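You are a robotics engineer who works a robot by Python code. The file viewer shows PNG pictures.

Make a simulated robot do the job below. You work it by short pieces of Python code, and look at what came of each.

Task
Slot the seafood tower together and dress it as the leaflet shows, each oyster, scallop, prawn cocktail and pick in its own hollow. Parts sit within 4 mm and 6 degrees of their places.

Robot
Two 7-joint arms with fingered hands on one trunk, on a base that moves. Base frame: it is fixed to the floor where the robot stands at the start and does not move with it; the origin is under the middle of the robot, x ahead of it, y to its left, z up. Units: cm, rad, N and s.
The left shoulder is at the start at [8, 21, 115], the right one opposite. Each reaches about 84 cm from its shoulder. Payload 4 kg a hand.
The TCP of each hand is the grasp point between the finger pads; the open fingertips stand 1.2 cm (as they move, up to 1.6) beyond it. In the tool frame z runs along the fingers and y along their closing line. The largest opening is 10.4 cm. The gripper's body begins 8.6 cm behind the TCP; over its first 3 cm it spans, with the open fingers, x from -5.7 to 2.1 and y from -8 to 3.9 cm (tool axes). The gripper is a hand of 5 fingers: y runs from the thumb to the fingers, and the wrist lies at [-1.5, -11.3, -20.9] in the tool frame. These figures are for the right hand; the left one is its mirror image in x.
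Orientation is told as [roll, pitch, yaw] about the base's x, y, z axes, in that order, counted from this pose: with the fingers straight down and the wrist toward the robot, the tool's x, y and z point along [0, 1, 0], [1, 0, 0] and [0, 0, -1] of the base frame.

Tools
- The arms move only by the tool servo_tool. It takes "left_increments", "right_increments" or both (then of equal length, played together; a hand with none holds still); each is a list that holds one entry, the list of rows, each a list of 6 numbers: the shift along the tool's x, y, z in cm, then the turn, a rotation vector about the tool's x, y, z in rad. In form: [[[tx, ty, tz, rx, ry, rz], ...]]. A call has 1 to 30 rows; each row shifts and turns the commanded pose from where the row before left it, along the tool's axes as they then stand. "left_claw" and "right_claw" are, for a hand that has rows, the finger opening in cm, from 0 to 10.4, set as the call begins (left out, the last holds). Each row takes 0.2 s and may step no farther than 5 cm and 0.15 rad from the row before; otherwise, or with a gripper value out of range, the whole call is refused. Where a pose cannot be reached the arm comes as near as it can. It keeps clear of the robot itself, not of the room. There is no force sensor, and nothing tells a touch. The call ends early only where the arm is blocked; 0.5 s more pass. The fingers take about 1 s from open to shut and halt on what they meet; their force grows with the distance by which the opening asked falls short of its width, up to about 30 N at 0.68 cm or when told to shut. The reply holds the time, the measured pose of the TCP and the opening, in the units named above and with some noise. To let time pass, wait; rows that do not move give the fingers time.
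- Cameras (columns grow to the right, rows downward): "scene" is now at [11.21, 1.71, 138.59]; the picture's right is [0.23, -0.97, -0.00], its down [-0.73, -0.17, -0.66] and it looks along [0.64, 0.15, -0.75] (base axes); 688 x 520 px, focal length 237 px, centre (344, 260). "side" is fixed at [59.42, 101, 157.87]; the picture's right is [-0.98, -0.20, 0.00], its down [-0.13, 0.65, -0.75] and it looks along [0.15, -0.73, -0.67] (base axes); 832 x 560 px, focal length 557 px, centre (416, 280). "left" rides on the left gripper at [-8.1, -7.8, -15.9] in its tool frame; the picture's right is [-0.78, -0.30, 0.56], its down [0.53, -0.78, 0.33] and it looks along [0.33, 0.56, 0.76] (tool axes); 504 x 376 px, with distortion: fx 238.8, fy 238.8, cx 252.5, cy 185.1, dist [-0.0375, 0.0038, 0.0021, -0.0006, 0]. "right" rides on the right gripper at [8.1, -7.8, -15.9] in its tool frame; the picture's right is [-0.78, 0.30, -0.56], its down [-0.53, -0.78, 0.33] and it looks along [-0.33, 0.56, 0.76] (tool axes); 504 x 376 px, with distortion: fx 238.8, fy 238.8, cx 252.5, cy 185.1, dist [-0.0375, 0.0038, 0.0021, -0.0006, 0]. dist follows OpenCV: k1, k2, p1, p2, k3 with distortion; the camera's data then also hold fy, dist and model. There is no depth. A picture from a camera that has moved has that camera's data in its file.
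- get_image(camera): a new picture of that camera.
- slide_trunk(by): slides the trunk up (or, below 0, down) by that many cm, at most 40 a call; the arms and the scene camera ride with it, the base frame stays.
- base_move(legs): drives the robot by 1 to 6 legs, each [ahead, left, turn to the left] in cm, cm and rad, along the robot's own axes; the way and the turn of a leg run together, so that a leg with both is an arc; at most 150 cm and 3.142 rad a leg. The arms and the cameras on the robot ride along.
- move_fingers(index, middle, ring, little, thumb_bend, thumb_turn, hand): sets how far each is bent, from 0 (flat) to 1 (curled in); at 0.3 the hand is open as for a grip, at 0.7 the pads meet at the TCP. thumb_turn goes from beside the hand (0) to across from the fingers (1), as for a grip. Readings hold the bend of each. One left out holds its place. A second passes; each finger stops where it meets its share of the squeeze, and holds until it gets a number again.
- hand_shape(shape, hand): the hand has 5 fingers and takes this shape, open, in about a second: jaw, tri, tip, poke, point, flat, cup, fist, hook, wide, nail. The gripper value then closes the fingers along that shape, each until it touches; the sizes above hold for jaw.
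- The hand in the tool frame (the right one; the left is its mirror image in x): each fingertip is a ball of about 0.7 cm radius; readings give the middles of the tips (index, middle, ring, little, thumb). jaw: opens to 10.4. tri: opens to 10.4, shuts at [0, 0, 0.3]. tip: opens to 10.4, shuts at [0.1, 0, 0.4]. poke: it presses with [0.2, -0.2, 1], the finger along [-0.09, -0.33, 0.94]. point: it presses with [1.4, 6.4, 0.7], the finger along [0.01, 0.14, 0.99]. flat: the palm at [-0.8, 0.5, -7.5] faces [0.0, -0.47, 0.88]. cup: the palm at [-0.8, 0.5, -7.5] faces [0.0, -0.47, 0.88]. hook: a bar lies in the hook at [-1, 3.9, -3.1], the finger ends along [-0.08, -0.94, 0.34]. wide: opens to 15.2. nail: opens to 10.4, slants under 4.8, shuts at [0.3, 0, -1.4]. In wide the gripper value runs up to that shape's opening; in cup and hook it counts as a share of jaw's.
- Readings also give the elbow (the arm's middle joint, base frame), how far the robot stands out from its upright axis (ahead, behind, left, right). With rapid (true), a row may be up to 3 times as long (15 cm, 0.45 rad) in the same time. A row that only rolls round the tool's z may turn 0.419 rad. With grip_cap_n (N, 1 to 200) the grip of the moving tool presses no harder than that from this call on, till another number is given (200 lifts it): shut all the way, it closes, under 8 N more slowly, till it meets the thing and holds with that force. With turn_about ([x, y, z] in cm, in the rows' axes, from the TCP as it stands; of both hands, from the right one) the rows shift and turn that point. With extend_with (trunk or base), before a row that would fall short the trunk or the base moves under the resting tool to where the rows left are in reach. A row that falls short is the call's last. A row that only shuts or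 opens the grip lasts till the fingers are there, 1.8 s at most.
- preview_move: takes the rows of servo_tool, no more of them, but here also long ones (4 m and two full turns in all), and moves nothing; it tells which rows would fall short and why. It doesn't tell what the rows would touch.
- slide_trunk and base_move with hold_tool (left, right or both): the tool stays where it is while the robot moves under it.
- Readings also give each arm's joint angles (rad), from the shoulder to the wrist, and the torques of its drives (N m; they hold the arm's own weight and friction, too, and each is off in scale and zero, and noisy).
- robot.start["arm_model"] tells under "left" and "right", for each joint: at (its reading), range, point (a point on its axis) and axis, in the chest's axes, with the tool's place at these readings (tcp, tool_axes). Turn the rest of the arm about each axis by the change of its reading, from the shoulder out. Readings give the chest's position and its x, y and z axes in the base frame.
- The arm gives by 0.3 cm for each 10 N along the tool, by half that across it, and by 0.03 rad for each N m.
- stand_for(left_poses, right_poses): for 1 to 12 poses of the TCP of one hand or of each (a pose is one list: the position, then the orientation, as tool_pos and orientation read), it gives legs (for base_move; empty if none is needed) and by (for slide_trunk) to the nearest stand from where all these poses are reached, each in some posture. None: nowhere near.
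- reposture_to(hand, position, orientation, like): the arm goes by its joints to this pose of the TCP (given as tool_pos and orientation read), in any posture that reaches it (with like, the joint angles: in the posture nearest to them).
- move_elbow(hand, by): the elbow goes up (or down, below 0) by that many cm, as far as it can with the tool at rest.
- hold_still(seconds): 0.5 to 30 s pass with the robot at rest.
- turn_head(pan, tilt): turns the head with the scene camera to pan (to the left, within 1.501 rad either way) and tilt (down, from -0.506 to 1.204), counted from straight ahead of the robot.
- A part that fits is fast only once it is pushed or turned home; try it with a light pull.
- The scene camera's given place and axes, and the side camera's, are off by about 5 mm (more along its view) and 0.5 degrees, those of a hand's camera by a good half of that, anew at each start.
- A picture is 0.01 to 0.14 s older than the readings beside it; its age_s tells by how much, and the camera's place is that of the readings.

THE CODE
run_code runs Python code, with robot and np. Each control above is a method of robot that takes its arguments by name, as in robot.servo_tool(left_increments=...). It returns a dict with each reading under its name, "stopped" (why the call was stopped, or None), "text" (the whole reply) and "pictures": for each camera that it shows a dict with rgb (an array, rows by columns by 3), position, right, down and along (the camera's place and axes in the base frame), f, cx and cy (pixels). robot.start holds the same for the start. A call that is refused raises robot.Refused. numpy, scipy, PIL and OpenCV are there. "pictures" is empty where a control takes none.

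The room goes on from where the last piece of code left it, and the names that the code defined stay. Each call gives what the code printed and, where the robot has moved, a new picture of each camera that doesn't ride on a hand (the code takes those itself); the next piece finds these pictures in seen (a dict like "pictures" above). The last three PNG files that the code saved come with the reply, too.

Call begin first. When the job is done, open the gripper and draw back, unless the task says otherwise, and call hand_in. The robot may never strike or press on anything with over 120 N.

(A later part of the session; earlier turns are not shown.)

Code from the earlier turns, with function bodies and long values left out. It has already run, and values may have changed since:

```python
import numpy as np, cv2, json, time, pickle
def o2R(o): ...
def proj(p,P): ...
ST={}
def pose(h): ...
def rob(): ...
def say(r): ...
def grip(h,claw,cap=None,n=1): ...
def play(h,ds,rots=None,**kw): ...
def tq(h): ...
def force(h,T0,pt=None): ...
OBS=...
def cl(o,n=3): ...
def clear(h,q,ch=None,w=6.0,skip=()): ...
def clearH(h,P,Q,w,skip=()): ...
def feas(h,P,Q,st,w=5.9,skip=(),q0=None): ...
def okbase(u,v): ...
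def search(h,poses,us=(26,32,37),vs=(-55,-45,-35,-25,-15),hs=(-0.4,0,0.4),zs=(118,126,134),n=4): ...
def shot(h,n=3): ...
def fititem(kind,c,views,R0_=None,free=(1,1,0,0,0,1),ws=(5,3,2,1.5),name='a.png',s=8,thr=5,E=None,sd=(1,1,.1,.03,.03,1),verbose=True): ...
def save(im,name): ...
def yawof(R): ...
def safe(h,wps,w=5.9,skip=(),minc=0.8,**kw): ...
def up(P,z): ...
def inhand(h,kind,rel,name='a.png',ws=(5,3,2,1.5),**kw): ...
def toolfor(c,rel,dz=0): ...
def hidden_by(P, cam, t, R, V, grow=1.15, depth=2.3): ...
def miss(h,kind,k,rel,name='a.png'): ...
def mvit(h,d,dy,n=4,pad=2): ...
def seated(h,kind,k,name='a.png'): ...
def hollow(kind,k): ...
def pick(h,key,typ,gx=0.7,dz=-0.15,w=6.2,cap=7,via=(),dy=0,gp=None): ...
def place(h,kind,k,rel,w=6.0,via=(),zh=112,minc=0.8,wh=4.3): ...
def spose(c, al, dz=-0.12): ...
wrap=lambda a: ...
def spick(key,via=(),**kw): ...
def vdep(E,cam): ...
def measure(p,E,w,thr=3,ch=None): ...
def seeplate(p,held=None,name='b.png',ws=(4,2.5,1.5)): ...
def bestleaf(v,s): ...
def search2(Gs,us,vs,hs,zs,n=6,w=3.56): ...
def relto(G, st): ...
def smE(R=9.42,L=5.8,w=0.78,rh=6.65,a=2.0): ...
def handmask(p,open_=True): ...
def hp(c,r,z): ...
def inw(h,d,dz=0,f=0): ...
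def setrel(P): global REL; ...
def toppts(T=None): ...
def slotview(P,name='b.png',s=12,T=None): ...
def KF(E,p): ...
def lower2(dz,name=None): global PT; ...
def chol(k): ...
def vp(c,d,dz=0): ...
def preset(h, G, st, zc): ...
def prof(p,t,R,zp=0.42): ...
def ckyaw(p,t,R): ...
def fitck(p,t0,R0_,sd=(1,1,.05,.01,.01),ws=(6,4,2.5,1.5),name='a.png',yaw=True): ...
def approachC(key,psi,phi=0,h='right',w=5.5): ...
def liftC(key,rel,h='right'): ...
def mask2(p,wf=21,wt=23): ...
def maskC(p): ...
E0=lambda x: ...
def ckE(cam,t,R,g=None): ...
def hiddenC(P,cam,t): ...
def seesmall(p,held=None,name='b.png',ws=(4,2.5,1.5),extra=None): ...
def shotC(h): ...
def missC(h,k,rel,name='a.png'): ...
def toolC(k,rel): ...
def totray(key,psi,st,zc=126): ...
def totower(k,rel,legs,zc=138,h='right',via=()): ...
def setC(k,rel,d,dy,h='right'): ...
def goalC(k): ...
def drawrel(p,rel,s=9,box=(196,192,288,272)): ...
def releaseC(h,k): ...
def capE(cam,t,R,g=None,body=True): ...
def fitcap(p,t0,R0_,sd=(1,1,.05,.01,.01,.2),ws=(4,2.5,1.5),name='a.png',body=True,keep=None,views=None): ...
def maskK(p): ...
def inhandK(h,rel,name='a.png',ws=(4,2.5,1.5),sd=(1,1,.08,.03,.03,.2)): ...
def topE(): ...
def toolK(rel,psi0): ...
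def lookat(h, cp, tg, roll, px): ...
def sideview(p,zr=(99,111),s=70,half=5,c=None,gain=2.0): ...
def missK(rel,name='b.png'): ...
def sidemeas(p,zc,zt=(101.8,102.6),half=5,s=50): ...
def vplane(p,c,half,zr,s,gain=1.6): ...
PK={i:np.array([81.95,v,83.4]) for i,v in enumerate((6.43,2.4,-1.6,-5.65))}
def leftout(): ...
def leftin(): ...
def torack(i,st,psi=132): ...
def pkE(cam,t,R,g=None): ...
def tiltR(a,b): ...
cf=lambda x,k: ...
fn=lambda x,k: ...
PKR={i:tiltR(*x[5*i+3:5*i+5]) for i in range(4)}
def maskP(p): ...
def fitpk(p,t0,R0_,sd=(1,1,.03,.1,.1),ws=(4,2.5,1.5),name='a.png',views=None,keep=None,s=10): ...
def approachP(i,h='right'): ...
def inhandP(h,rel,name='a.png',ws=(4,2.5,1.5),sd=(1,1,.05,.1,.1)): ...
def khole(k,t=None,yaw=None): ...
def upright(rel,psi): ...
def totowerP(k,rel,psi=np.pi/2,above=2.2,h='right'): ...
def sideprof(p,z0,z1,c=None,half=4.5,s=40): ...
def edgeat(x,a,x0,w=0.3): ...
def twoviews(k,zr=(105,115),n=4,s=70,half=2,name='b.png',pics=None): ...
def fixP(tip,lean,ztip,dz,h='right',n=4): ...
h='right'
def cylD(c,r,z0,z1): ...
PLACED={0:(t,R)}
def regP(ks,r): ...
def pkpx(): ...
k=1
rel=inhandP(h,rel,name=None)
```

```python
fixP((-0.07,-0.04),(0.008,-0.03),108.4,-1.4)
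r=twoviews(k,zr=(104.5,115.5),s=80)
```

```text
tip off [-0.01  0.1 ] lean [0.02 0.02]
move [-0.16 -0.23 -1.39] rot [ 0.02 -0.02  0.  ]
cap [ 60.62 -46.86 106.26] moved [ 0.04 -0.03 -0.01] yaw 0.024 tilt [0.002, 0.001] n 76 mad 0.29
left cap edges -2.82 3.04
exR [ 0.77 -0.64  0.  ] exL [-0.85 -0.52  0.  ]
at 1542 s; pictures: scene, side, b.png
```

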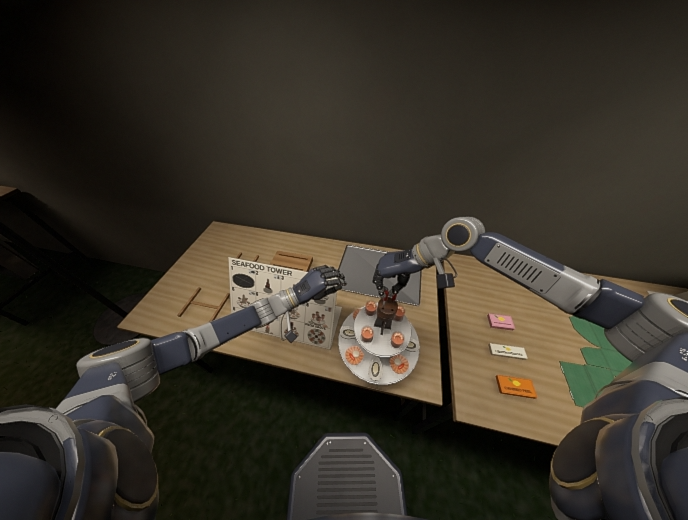

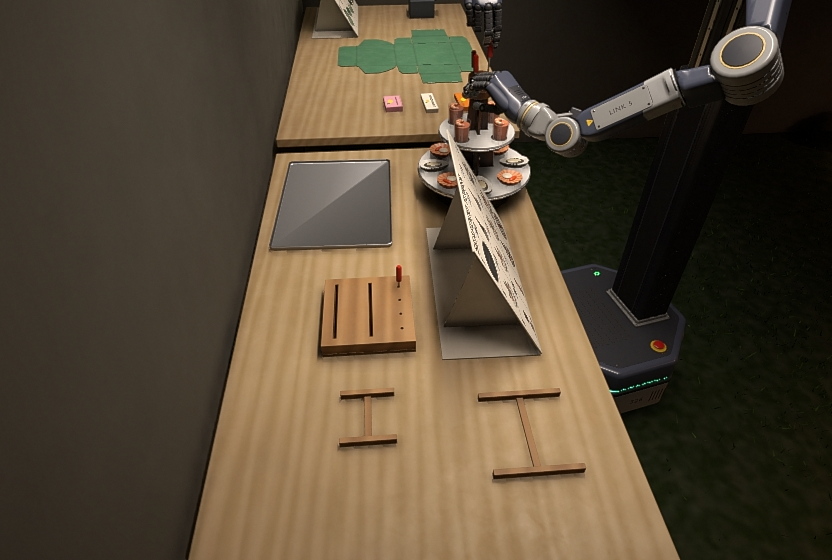

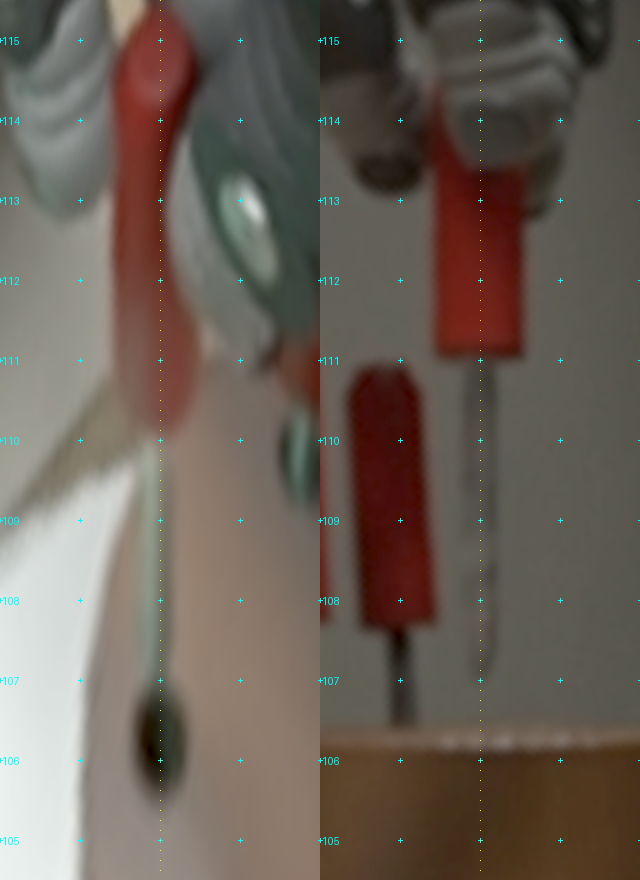

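```python
T0=tq(h); fixP((0,0),(0,0),107,-1.7,n=8); print(force(h,T0),pose(h)[0])
r=twoviews(k,zr=(104.5,115.5),s=80)
```

```text
tip off [-0. -0.] lean [-0. -0.]
move [ 0.   0.  -1.7] rot [-0.  0.  0.]
[-0.64 -1.93 -0.34] [ 59.35 -45.73 112.59]
cap [ 60.6  -46.89 106.26] moved [ 0.02 -0.06 -0.01] yaw 0.016 tilt [0.002, 0.001] n 62 mad 0.27
left cap edges -2.82 3.04
exR [ 0.77 -0.63  0.  ] exL [-0.85 -0.52  0.  ]
at 1544 s; pictures: scene, side, b.png
```

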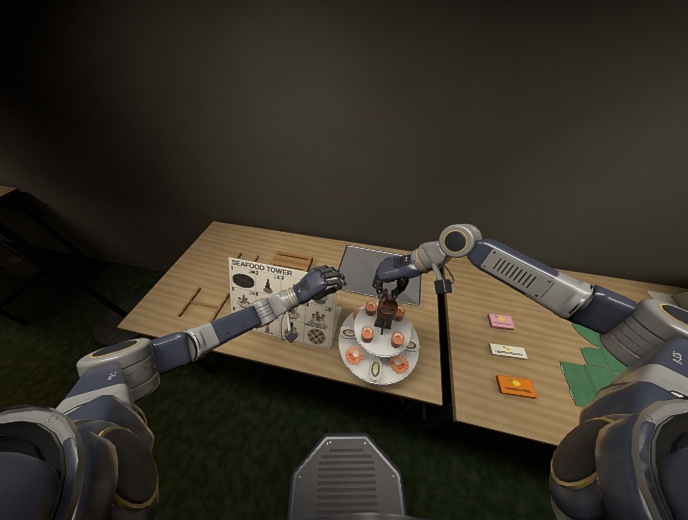

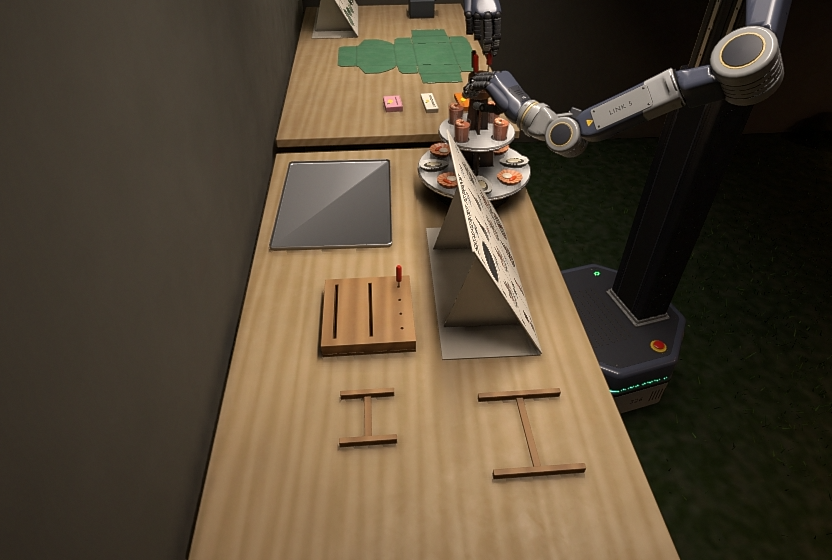

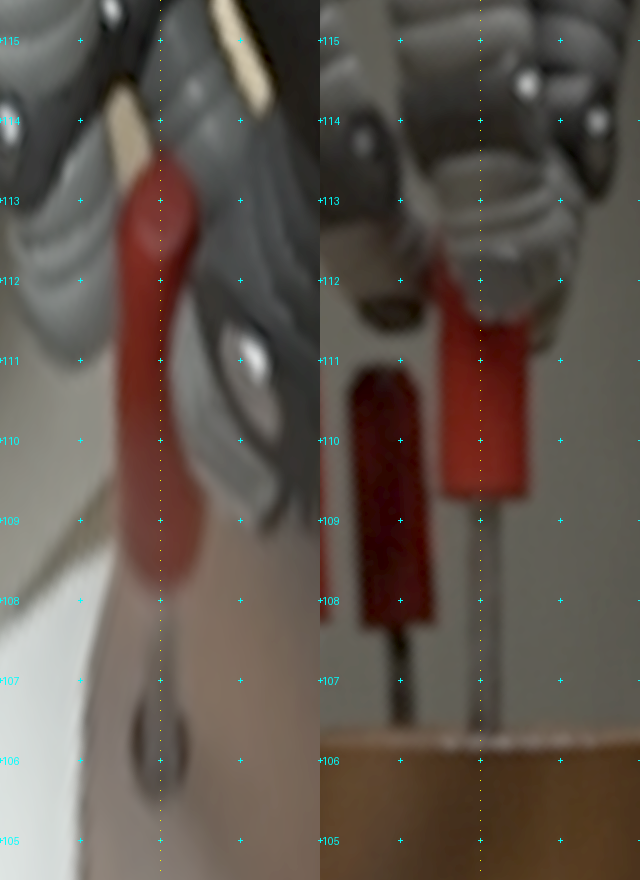

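```python
T0=tq(h); fixP((0,0),(0,0),106.0,-1.1,n=5); print(force(h,T0),pose(h)[0])
r=twoviews(k,zr=(104.5,115.5),s=80,name='a.png')
grip(h,1.2,None,3)
r=twoviews(k,zr=(104.5,115.5),s=80)
```

```text
tip off [-0. -0.] lean [-0. -0.]
move [ 0.   0.  -1.1] rot [-0.  0.  0.]
[-0.    1.21 -0.83] [ 59.43 -45.72 111.4 ]
cap [ 60.66 -46.93 106.26] moved [ 0.08 -0.1  -0.01] yaw 0.028 tilt [0.001, 0.001] n 53 mad 0.28
left cap edges -2.85 3.01
exR [ 0.78 -0.63  0.  ] exL [-0.85 -0.52  0.  ]
right open 1.05 tips [[0.81, 1.36, 0.42], [-0.83, 1.28, 0.37], [-2.52, -0.8, -5.59], [-3.69, -0.73, -6.19], [0.04, -1.53, 0.4]] bend [0.65, 0.65, 0.95, 0.96, 0.66, 1.0]
cap [ 60.66 -46.91 106.27] moved [ 0.08 -0.08 -0.  ] yaw 0.019 tilt [0.001, -0.0] n 51 mad 0.29
left cap edges -2.85 3.01
exR [ 0.77 -0.63  0.  ] exL [-0.85 -0.52  0.  ]
at 1547 s; pictures: scene, side, a.png, b.png
```

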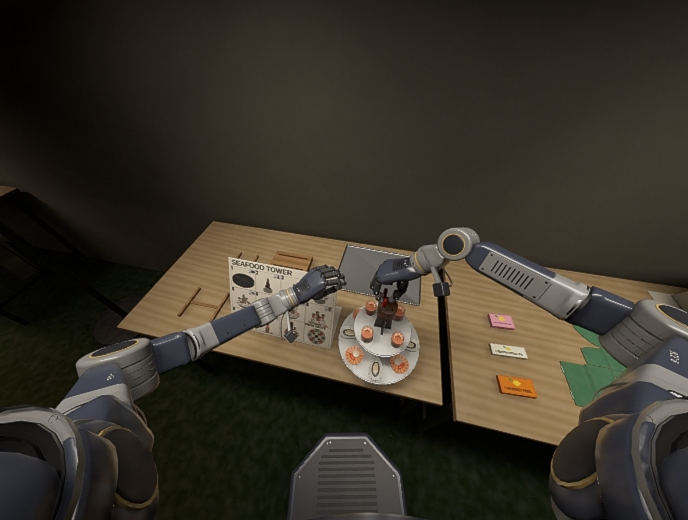

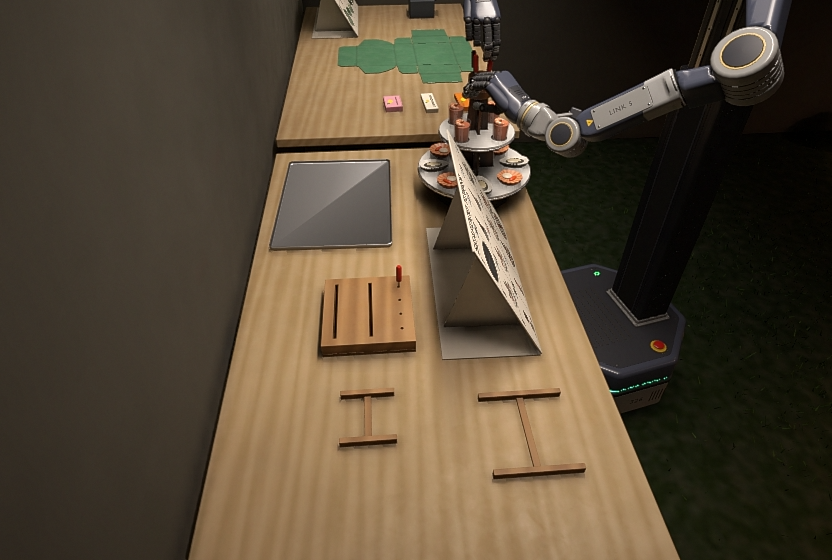

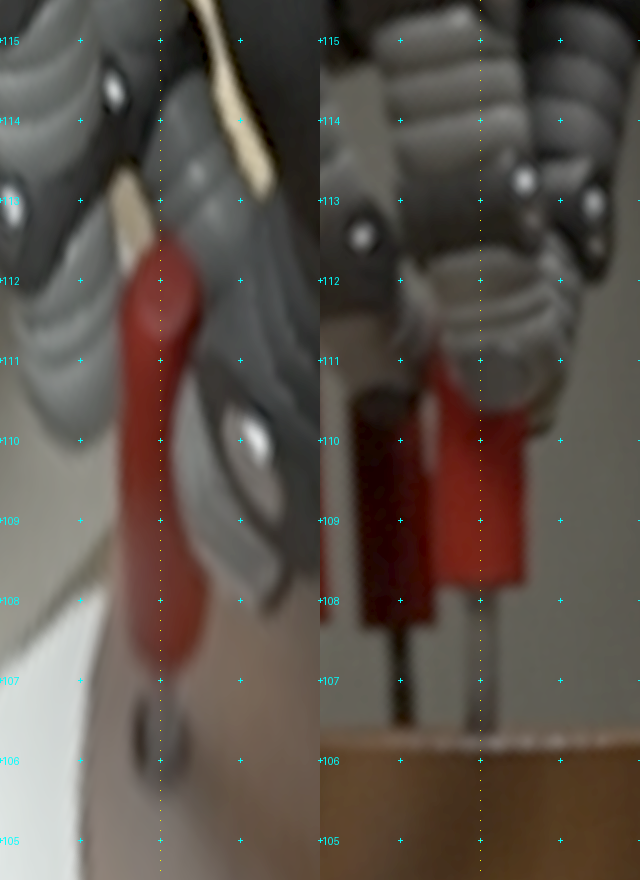

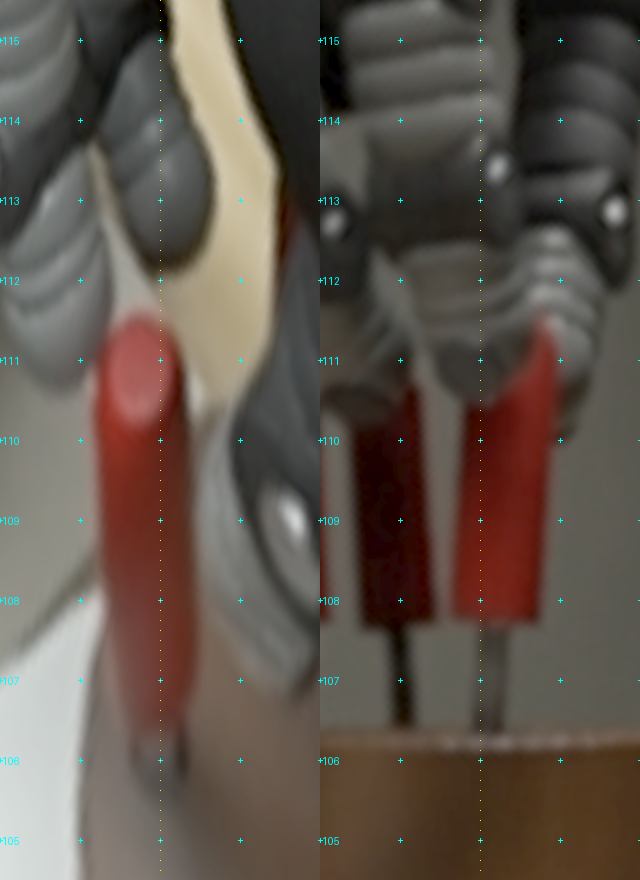

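```python
play(h,[[0,0,0.3]]*5+[[0,0,0.5]]*4+[[0,0,0]]*2)
r=twoviews(k,zr=(104.5,115.5),s=70,half=4)
PLACED[1]=(khole(1)+[-0.3,0,5.2],tiltR(0,0))
regP([1],r)
```

```text
cap [ 60.64 -46.84 106.26] moved [ 0.06 -0.01 -0.01] yaw 0.036 tilt [0.001, 0.0] n 67 mad 0.27
left cap edges -2.85 3.01
exR [ 0.78 -0.63  0.  ] exL [-0.85 -0.52  0.  ]
pick [ 58.79 -45.72 111.54] moved [-0.1  -0.23  0.07] lean [-0.055, -0.008] n 68 mad 0.21
at 1549 s; pictures: scene, side, b.png
```

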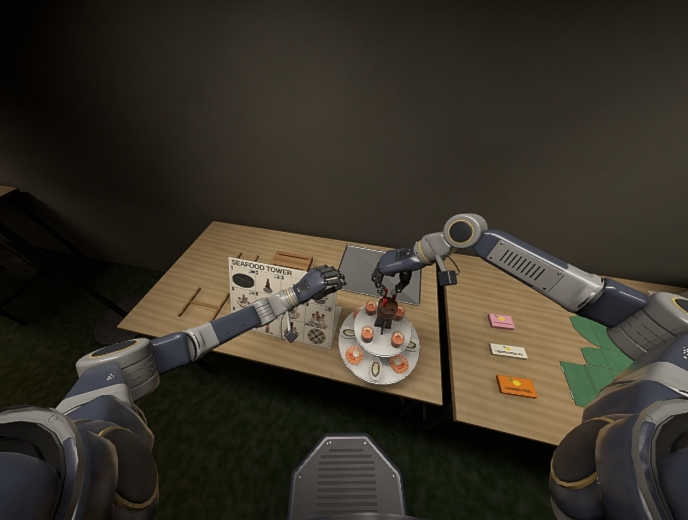

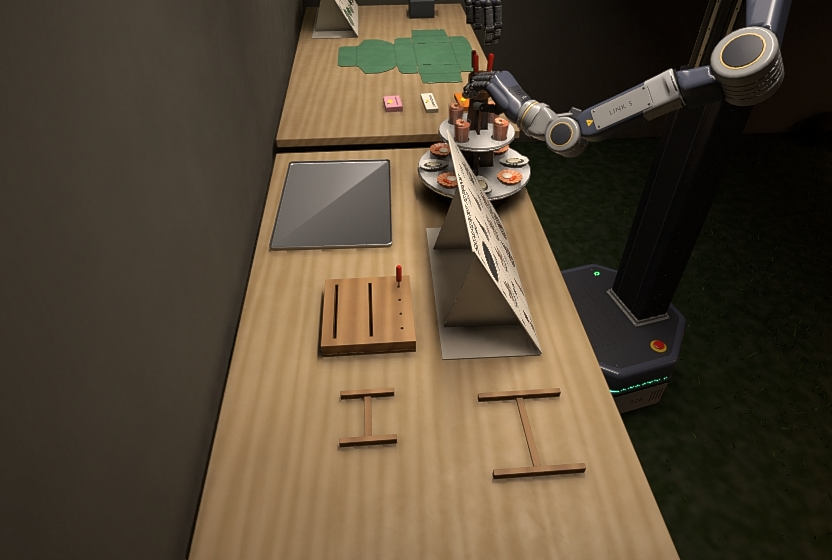

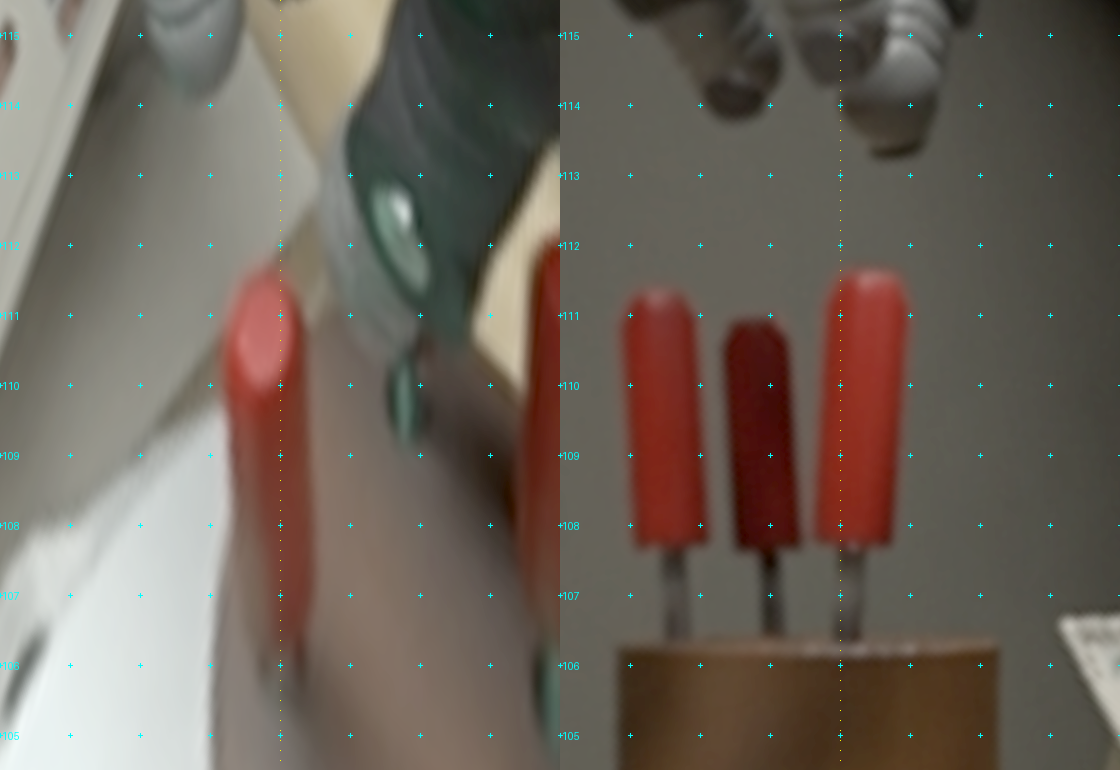

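```python
tt,TR=pose(h); safe(h,[(up(tt,121.5),TR)],w=1.2,st=1.5,pad=1,quiet=True); leftout()
i=3
pa,pb_=torack(i,(34,-26,0.85,133),psi=132)
pb_['mask']=maskP(pb_); t,R=fitpk(pb_,PK[i],PKR[2],sd=(1,1,.03,.05,.05),ws=(5,3,2,1.5)); print(rob(),pose(h)[0])
```

```text
path err 0.00 margin 0.78 K1 4.5 K0 4.6 K3 5.0 cap 9.6 q [ 0.86  1.37 -1.4   1.63  1.8  -1.22 -0.6 ]
path err 0.00 margin 0.20 leaf 9.3 cap 12.1 K0 12.4 K1 13.1 q [ 1.67  1.29 -2.    1.64  0.03  1.12  0.96]
robot [  6.25 -41.97   0.85 142.54]
[ 54.27 -21.78 117.  ]
path err 0.00 margin 0.63 K1 17.9 K3 18.1 K0 18.4 leaf 20.0 q [ 1.06  1.29 -1.42  1.47  1.84 -1.38 -1.1 ]
robot [ 22.5  -32.1    0.84 142.49]
robot [ 33.63 -26.06   0.84 142.48]
robot [ 33.28 -26.24   0.84 132.86]
[ 81.71  -6.29 107.5 ] leaf 9.8 K0 12.8 K3 13.8 | leaf 29.0 table 37.8 K1 49.9
path err 0.00 margin 0.70 leaf 4.7 P3 6.1 K0 7.6 K3 9.0 q [ 1.    0.98 -1.55  1.19  1.66 -1.21 -1.4 ]
right pos [81.79 -5.7  90.79] ori [0.001, -0.002, 2.304] open 2.01 err [-0.18  0.    0.06] 0.002 q [ 1.01  1.05 -1.66  1.21  1.76 -1.13 -1.4 ] elb [ 79.48 -40.37 118.22] t 1567
path err 0.00 margin 0.87 P3 1.9 leaf 4.6 rack 6.7 K0 7.4 q [ 0.95  0.94 -1.6   1.06  1.69 -1.13 -1.51]
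pick [82.01 -5.86 83.73] moved [ 0.03 -0.15 -0.  ] lean [-0.026, -0.062] n 40 mad 0.10
[ 33.3  -26.28   0.84 133.03] [82.17 -5.69 86.12]
at 1569 s; pictures: scene, side, a.png
```

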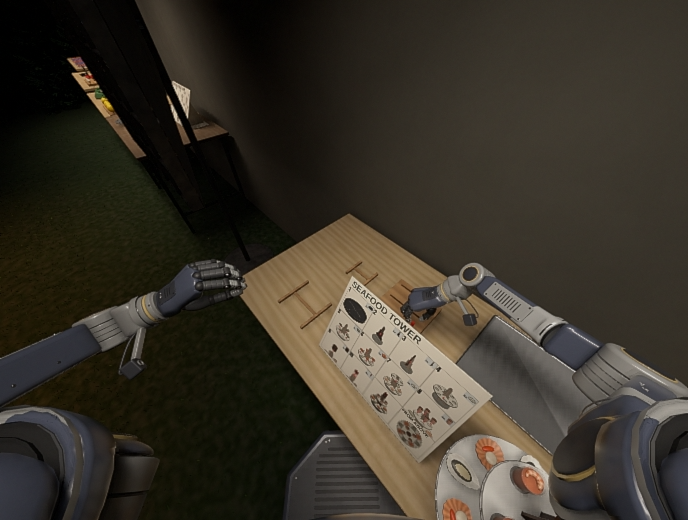

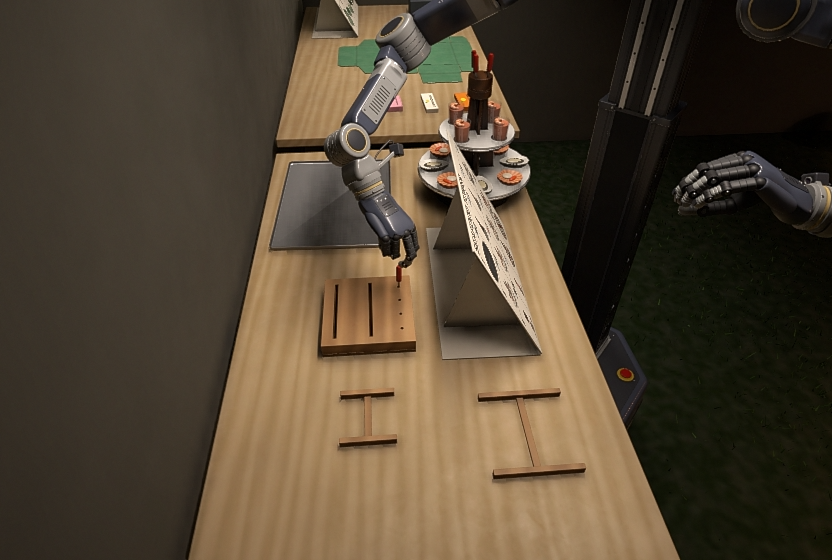

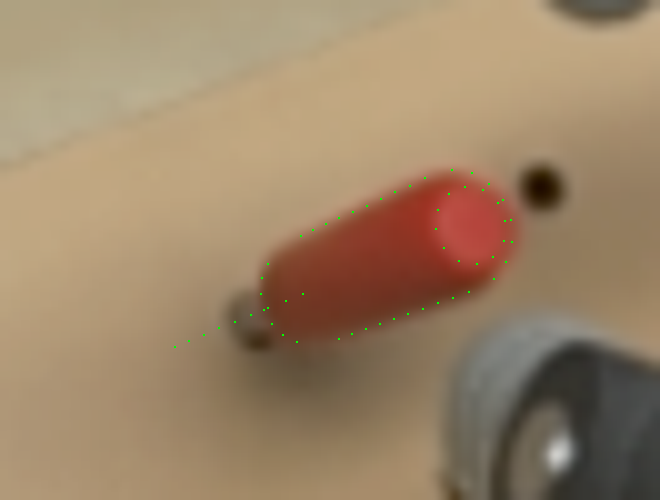

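```python
PK[i]=t; PKR[i]=R
rel=approachP(i)
tt,TR=pose(h); dx=rel[0][0]-0.17; dy=rel[0][1]+0.15
print('shift',dx,dy)
if np.hypot(dx,dy)>0.1:
    mvit(h,TR[:,0]*dx+TR[:,1]*dy,0,n=2); rel=inhandP(h,(rel[0]-[dx,dy,0],rel[1]))
save(fitpk.im,'b.png')
print(cl(clear('right',np.array(ST['right_joint angles']),w=2.4)))
grip(h,0,5,2)
rel=inhandP(h,(np.array([0.1,0.0,rel[0][2]]),o2R([0,0,np.radians(132)]).T),ws=(5,3,2,1.5))
```

```text
pick [82.01 -5.86 83.73] moved [-0. -0.  0.] lean [-0.028, -0.061] n 40 mad 0.12
pick [82.07 -5.79 83.73] moved [0.07 0.07 0.  ] lean [-0.024, -0.061] n 41 mad 0.08
to go [-0.01 -0.02]
down to 83.13 [ 0.01  0.05 -0.   -0.  ] [-0.16 -0.5  -0.08  0.06 -0.04  0.01  0.03]
pick [81.95 -5.76 83.74] moved [-0.12  0.03  0.01] lean [-0.03, -0.057] n 41 mad 0.14
in tool [ 0.3  -0.03 -0.61] axis [ 0.06 -0.02 -1.  ]
shift 0.1348905324724944 0.12124639892385174
pick [82.   -5.89 83.81] moved [ 0.02 -0.1   0.03] lean [-0.028, -0.067] n 41 mad 0.19
  in tool [ 0.22 -0.24 -0.64] axis [0.067, -0.031] open 2.01
P3 0.3 rack 3.7 leaf 4.5
right open 0.0 tips [[0.9, 0.94, 0.59], [-0.9, 0.96, 0.39], [-2.44, -0.62, -6.2], [-3.61, -0.76, -6.73], [0.0, -0.81, 0.42]] bend [0.67, 0.67, 0.99, 1.0, 0.7, 1.0]
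pick [81.79 -5.4  83.82] moved [-0.13  0.23  0.  ] lean [-0.061, -0.006] n 29 mad 0.11
  in tool [ 0.04  0.26 -0.64] axis [0.051, 0.038] open 0.0
at 1576 s; pictures: scene, side, b.png, a.png
```

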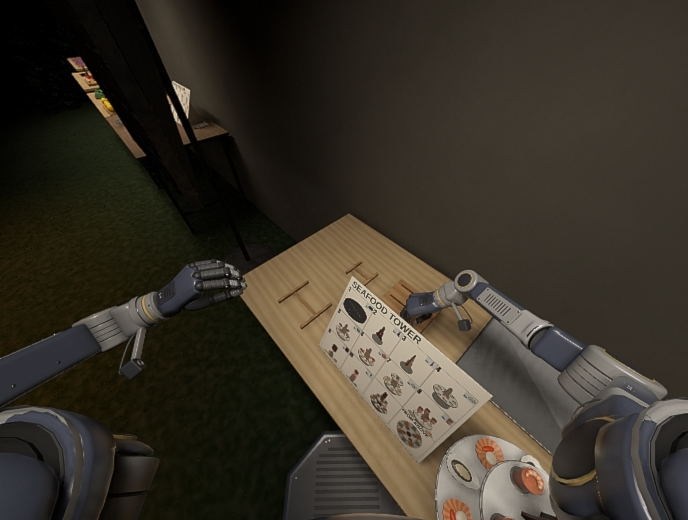

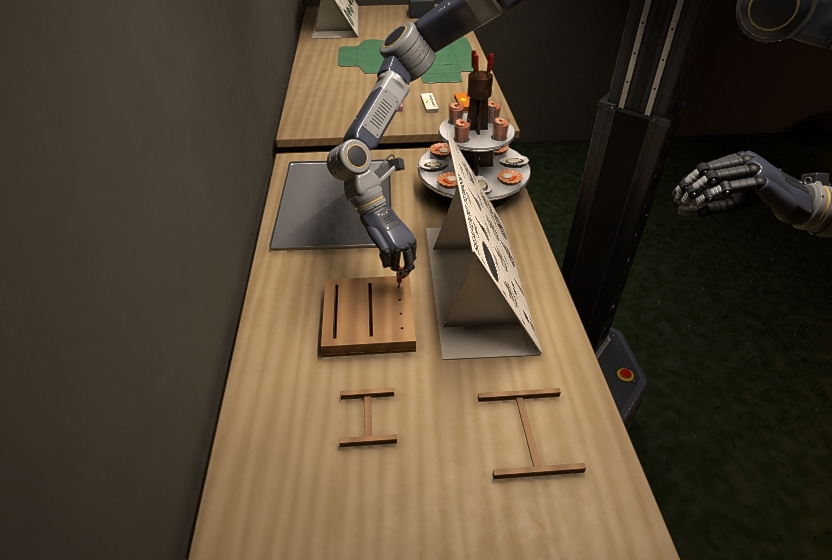

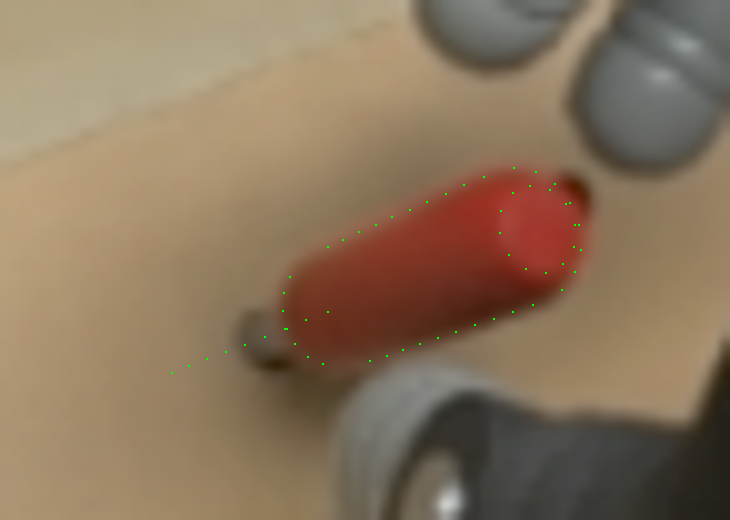

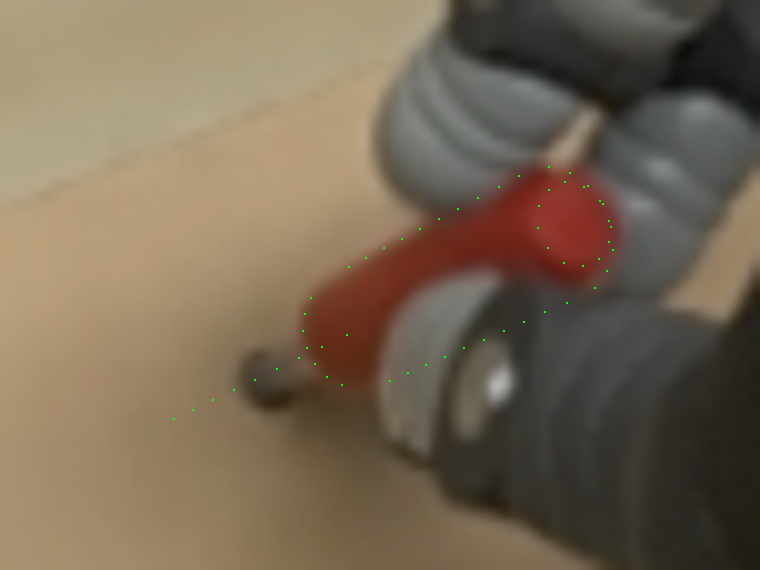

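```python
play(h,[[0,0,0.3]]*4+[[0,0,0]]*2)
rel=inhandP(h,rel); save(fitpk.im,'b.png'); print(pkpx())
assert inhandP.w[0][2]>84.6 and abs(rel[0][2]+0.64)<0.2
play(h,[[0,0,0.3]]*4+[[0,0,0.6]]*8+[[0,0,0]]*3)
rel=inhandP(h,rel); OBS.pop('P%d'%i); print(pkpx())
say(robot.hold_still(seconds=2)); rel=inhandP(h,rel); print(pkpx(),np.array(ST['right_fingertips'])[[0,1,4]].tolist())
```

```text
pick [81.68 -5.4  85.  ] moved [0.01 0.01 0.  ] lean [-0.064, 0.0] n 29 mad 0.12
  in tool [ 0.03  0.27 -0.64] axis [0.049, 0.044] open 0.16
[[252.1, 224.9], [229.8, 235.9], [211.7, 244.8]]
pick [81.74 -5.45 90.94] moved [-0.02 -0.02  0.  ] lean [-0.077, -0.006] n 30 mad 0.15
  in tool [ 0.06  0.27 -0.65] axis [0.063, 0.048] open 0.16
[[251.9, 224.7], [230.1, 236.1], [212.3, 245.4]]
pick [81.73 -5.44 90.97] moved [-0.  0.  0.] lean [-0.077, -0.007] n 31 mad 0.19
  in tool [ 0.06  0.27 -0.65] axis [0.063, 0.047] open 0.16
[[251.9, 224.7], [230.1, 236.1], [212.4, 245.3]] [[0.9, 0.86, 0.4], [-0.9, 0.96, 0.39], [-0.05, -0.79, 0.37]]
at 1583 s; pictures: scene, side, b.png, a.png
```

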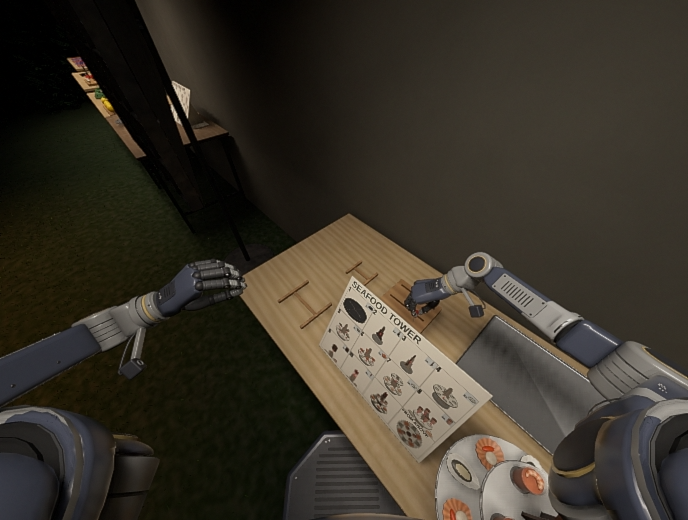

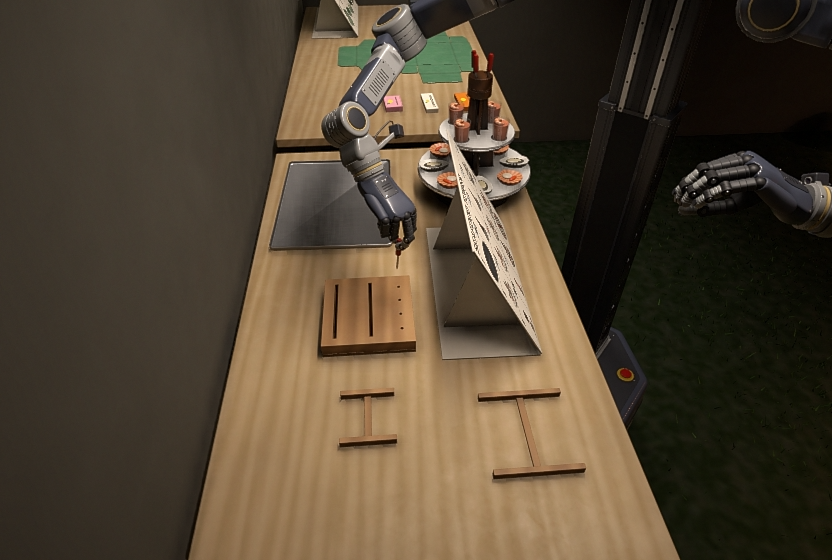

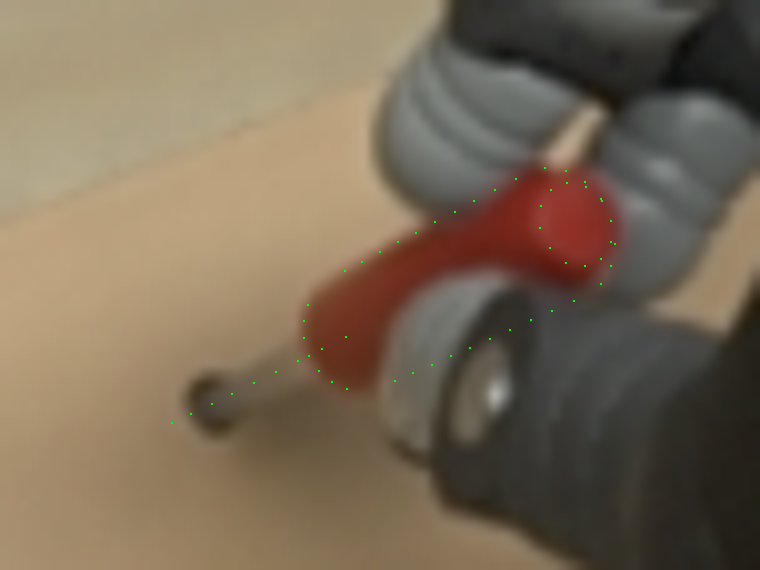

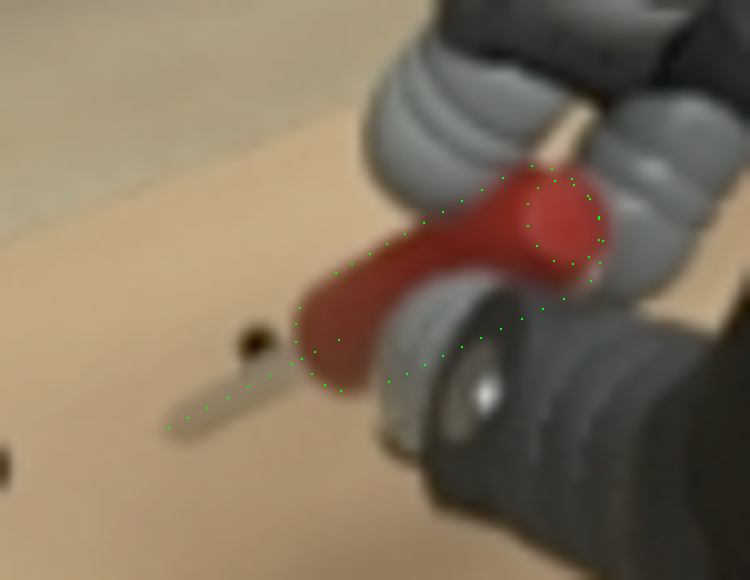

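```python
k=2
totowerP(k,rel,psi=np.radians(98),above=2.4)
rel=inhandP(h,rel,name=None); print(pkpx(),np.array(ST['right_fingertips'])[[0,1,4]].tolist())
r=twoviews(k,zr=(105,117),s=80)
```

```text
path err 0.00 margin 0.53 leaf 5.6 K0 9.2 K3 10.4 K1 10.9 q [ 0.99  1.37 -1.33  1.36  1.9  -1.48 -1.12]
robot [ 33.42 -26.16   0.84 142.98]
[ 83.94  -5.45 121.47]
robot [ 15.77 -36.19   0.84 142.91]
robot [ 12.37 -46.26   0.26 142.74]
path err 0.00 margin 0.61 K1 8.9 K3 8.9 K0 9.1 cap 14.1 q [ 0.93  1.34 -1.39  1.6   1.89 -1.32 -0.82]
path err 0.00 margin 0.34 leaf 7.0 cap 10.6 K0 11.1 Cp0 11.1 q [ 0.76  0.7  -1.64  0.99 -0.12  0.89  0.7 ]
path err 0.00 margin 0.76 K1 3.3 K3 3.4 K0 3.7 cap 8.3 q [ 0.95  1.25 -1.51  1.58  1.83 -1.23 -0.92]
right pos [ 59.47 -48.37 115.85] ori [0.061, -0.051, 1.708] open 0.26 err [0.18 0.09 0.09] 0.005 q [ 0.96  1.3  -1.54  1.59  1.87 -1.19 -0.91] elb [ 45.82 -84.77 134.78] t 1602
pick [ 59.36 -48.16 116.52] moved [ 0.02 -0.01 -0.  ] lean [-0.003, -0.007] n 30 mad 0.19
  in tool [ 0.04  0.26 -0.65] axis [0.065, 0.044] open 0.26
[[252.0, 224.9], [230.3, 236.2], [212.7, 245.3]] [[0.9, 0.86, 0.4], [-0.9, 0.96, 0.39], [-0.05, -0.79, 0.37]]
cap [ 60.68 -46.82 106.26] moved [ 0.1   0.01 -0.01] yaw 0.022 tilt [0.001, 0.001] n 59 mad 0.28
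left cap edges -2.88 2.96
exR [ 0.86 -0.52  0.  ] exL [-0.88 -0.48  0.  ]
at 1602 s; pictures: scene, side, b.png
```

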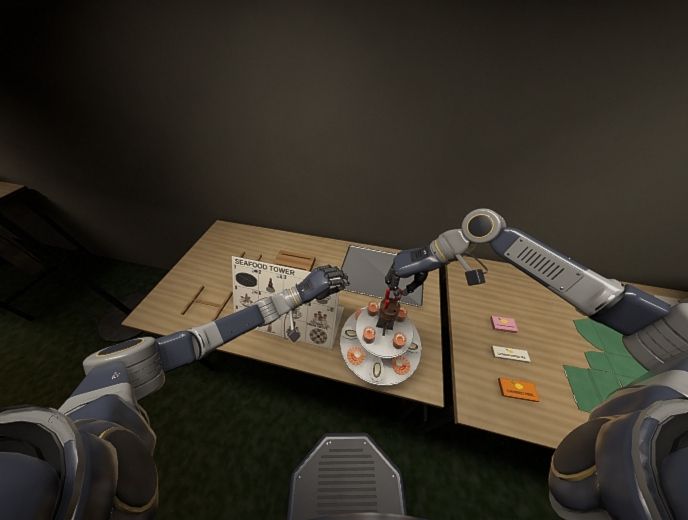

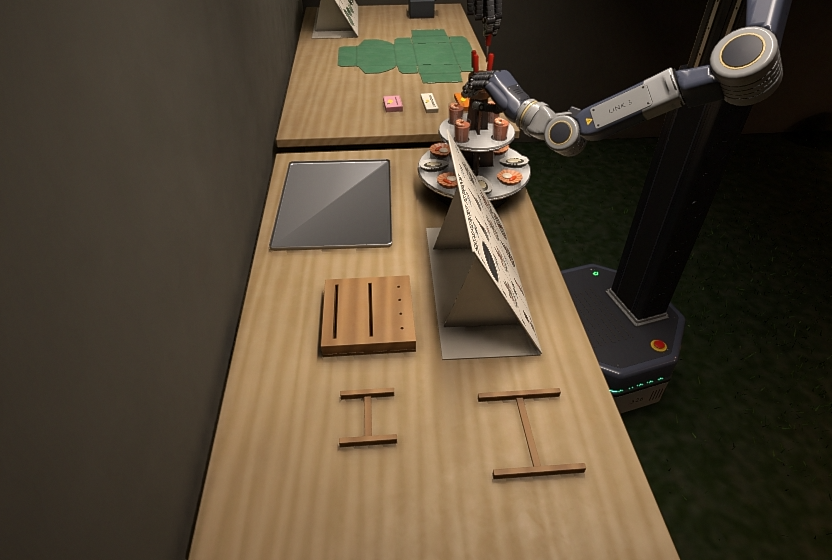

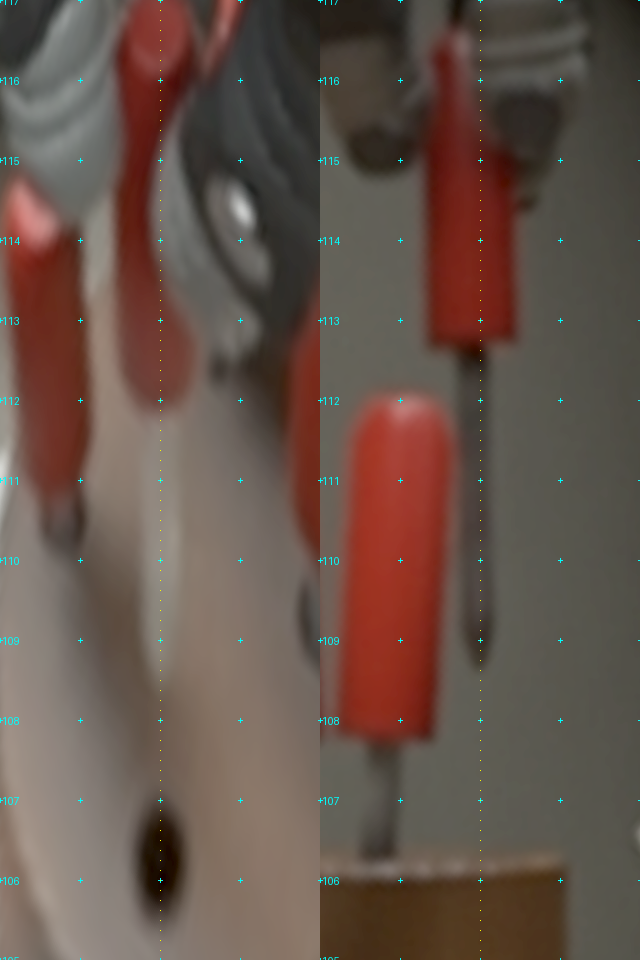

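```python
fixP((0.01,-0.01),(-0.003,-0.018),108.6,-1.6)
r=twoviews(k,zr=(104.5,115.5),s=80)
```

```text
tip off [ 0.01 -0.  ] lean [0.01 0.02]
move [-0.08 -0.15 -1.6 ] rot [ 0.02 -0.01  0.  ]
cap [ 60.62 -46.79 106.27] moved [ 0.04  0.04 -0.  ] yaw 0.015 tilt [0.001, 0.001] n 58 mad 0.22
left cap edges -2.88 2.96
exR [ 0.86 -0.51  0.  ] exL [-0.88 -0.48  0.  ]
at 1603 s; pictures: scene, side, b.png
```

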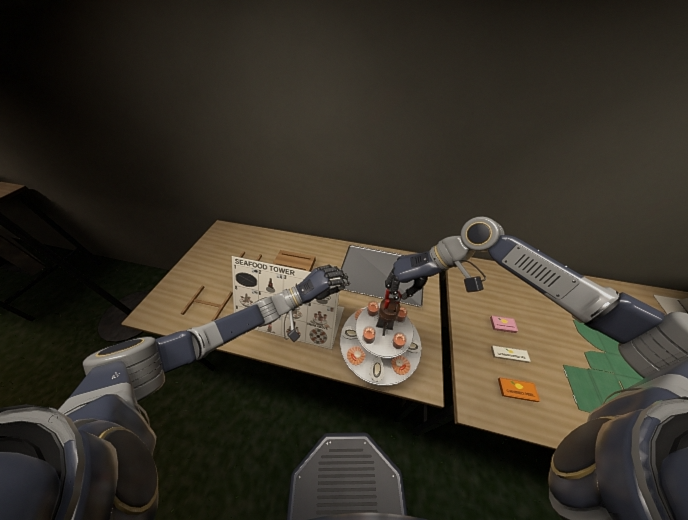

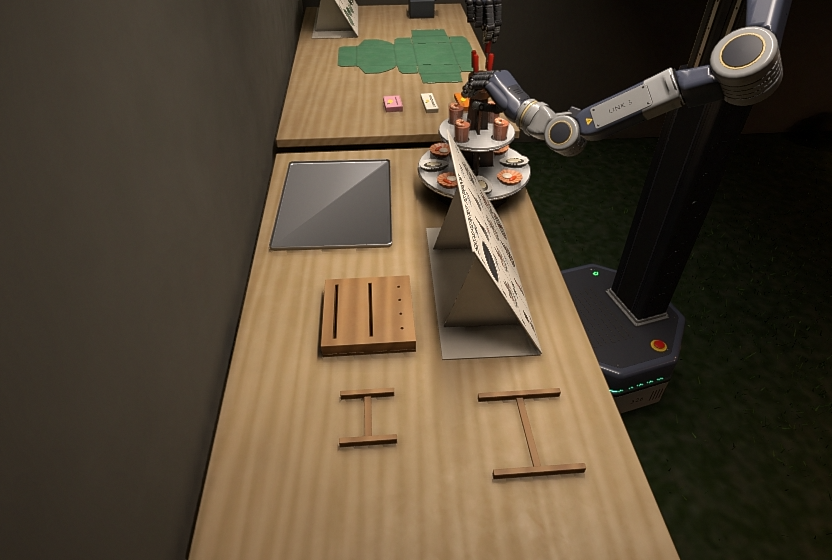

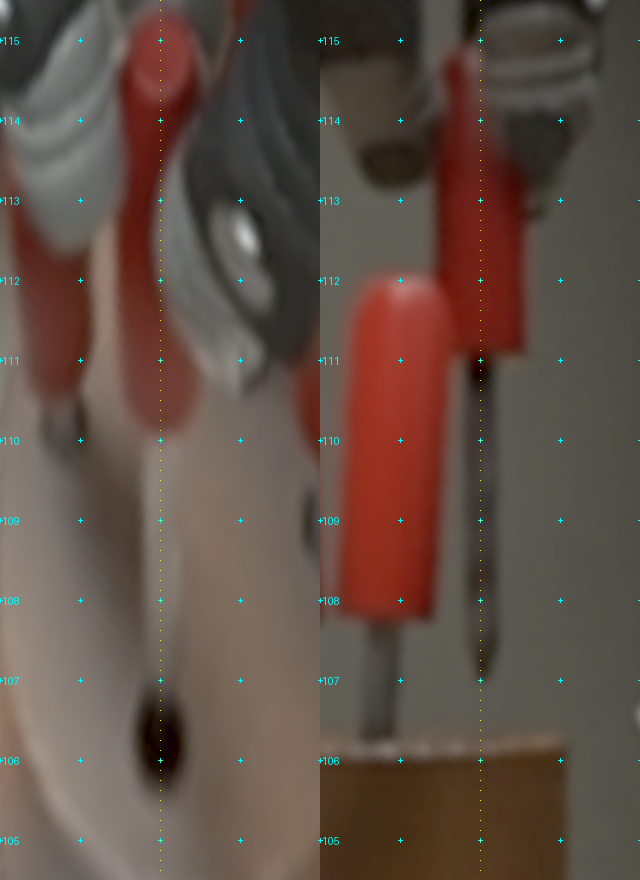

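```python
T0=tq(h); fixP((0.02,0.02),(0,0),107,-1.7,n=8); print(force(h,T0),pose(h)[0])
r=twoviews(k,zr=(104.5,115.5),s=80)
```

```text
tip off [-0.   -0.04] lean [-0. -0.]
move [ 0.    0.04 -1.7 ] rot [-0.  0.  0.]
[-1.1  -1.15 -0.42] [ 59.08 -48.47 112.57]
cap [ 60.6  -46.8  106.27] moved [0.02 0.03 0.  ] yaw 0.021 tilt [0.001, -0.0] n 61 mad 0.38
left cap edges -2.85 3.00
exR [ 0.86 -0.52  0.  ] exL [-0.88 -0.48  0.  ]
at 1605 s; pictures: scene, side, b.png
```

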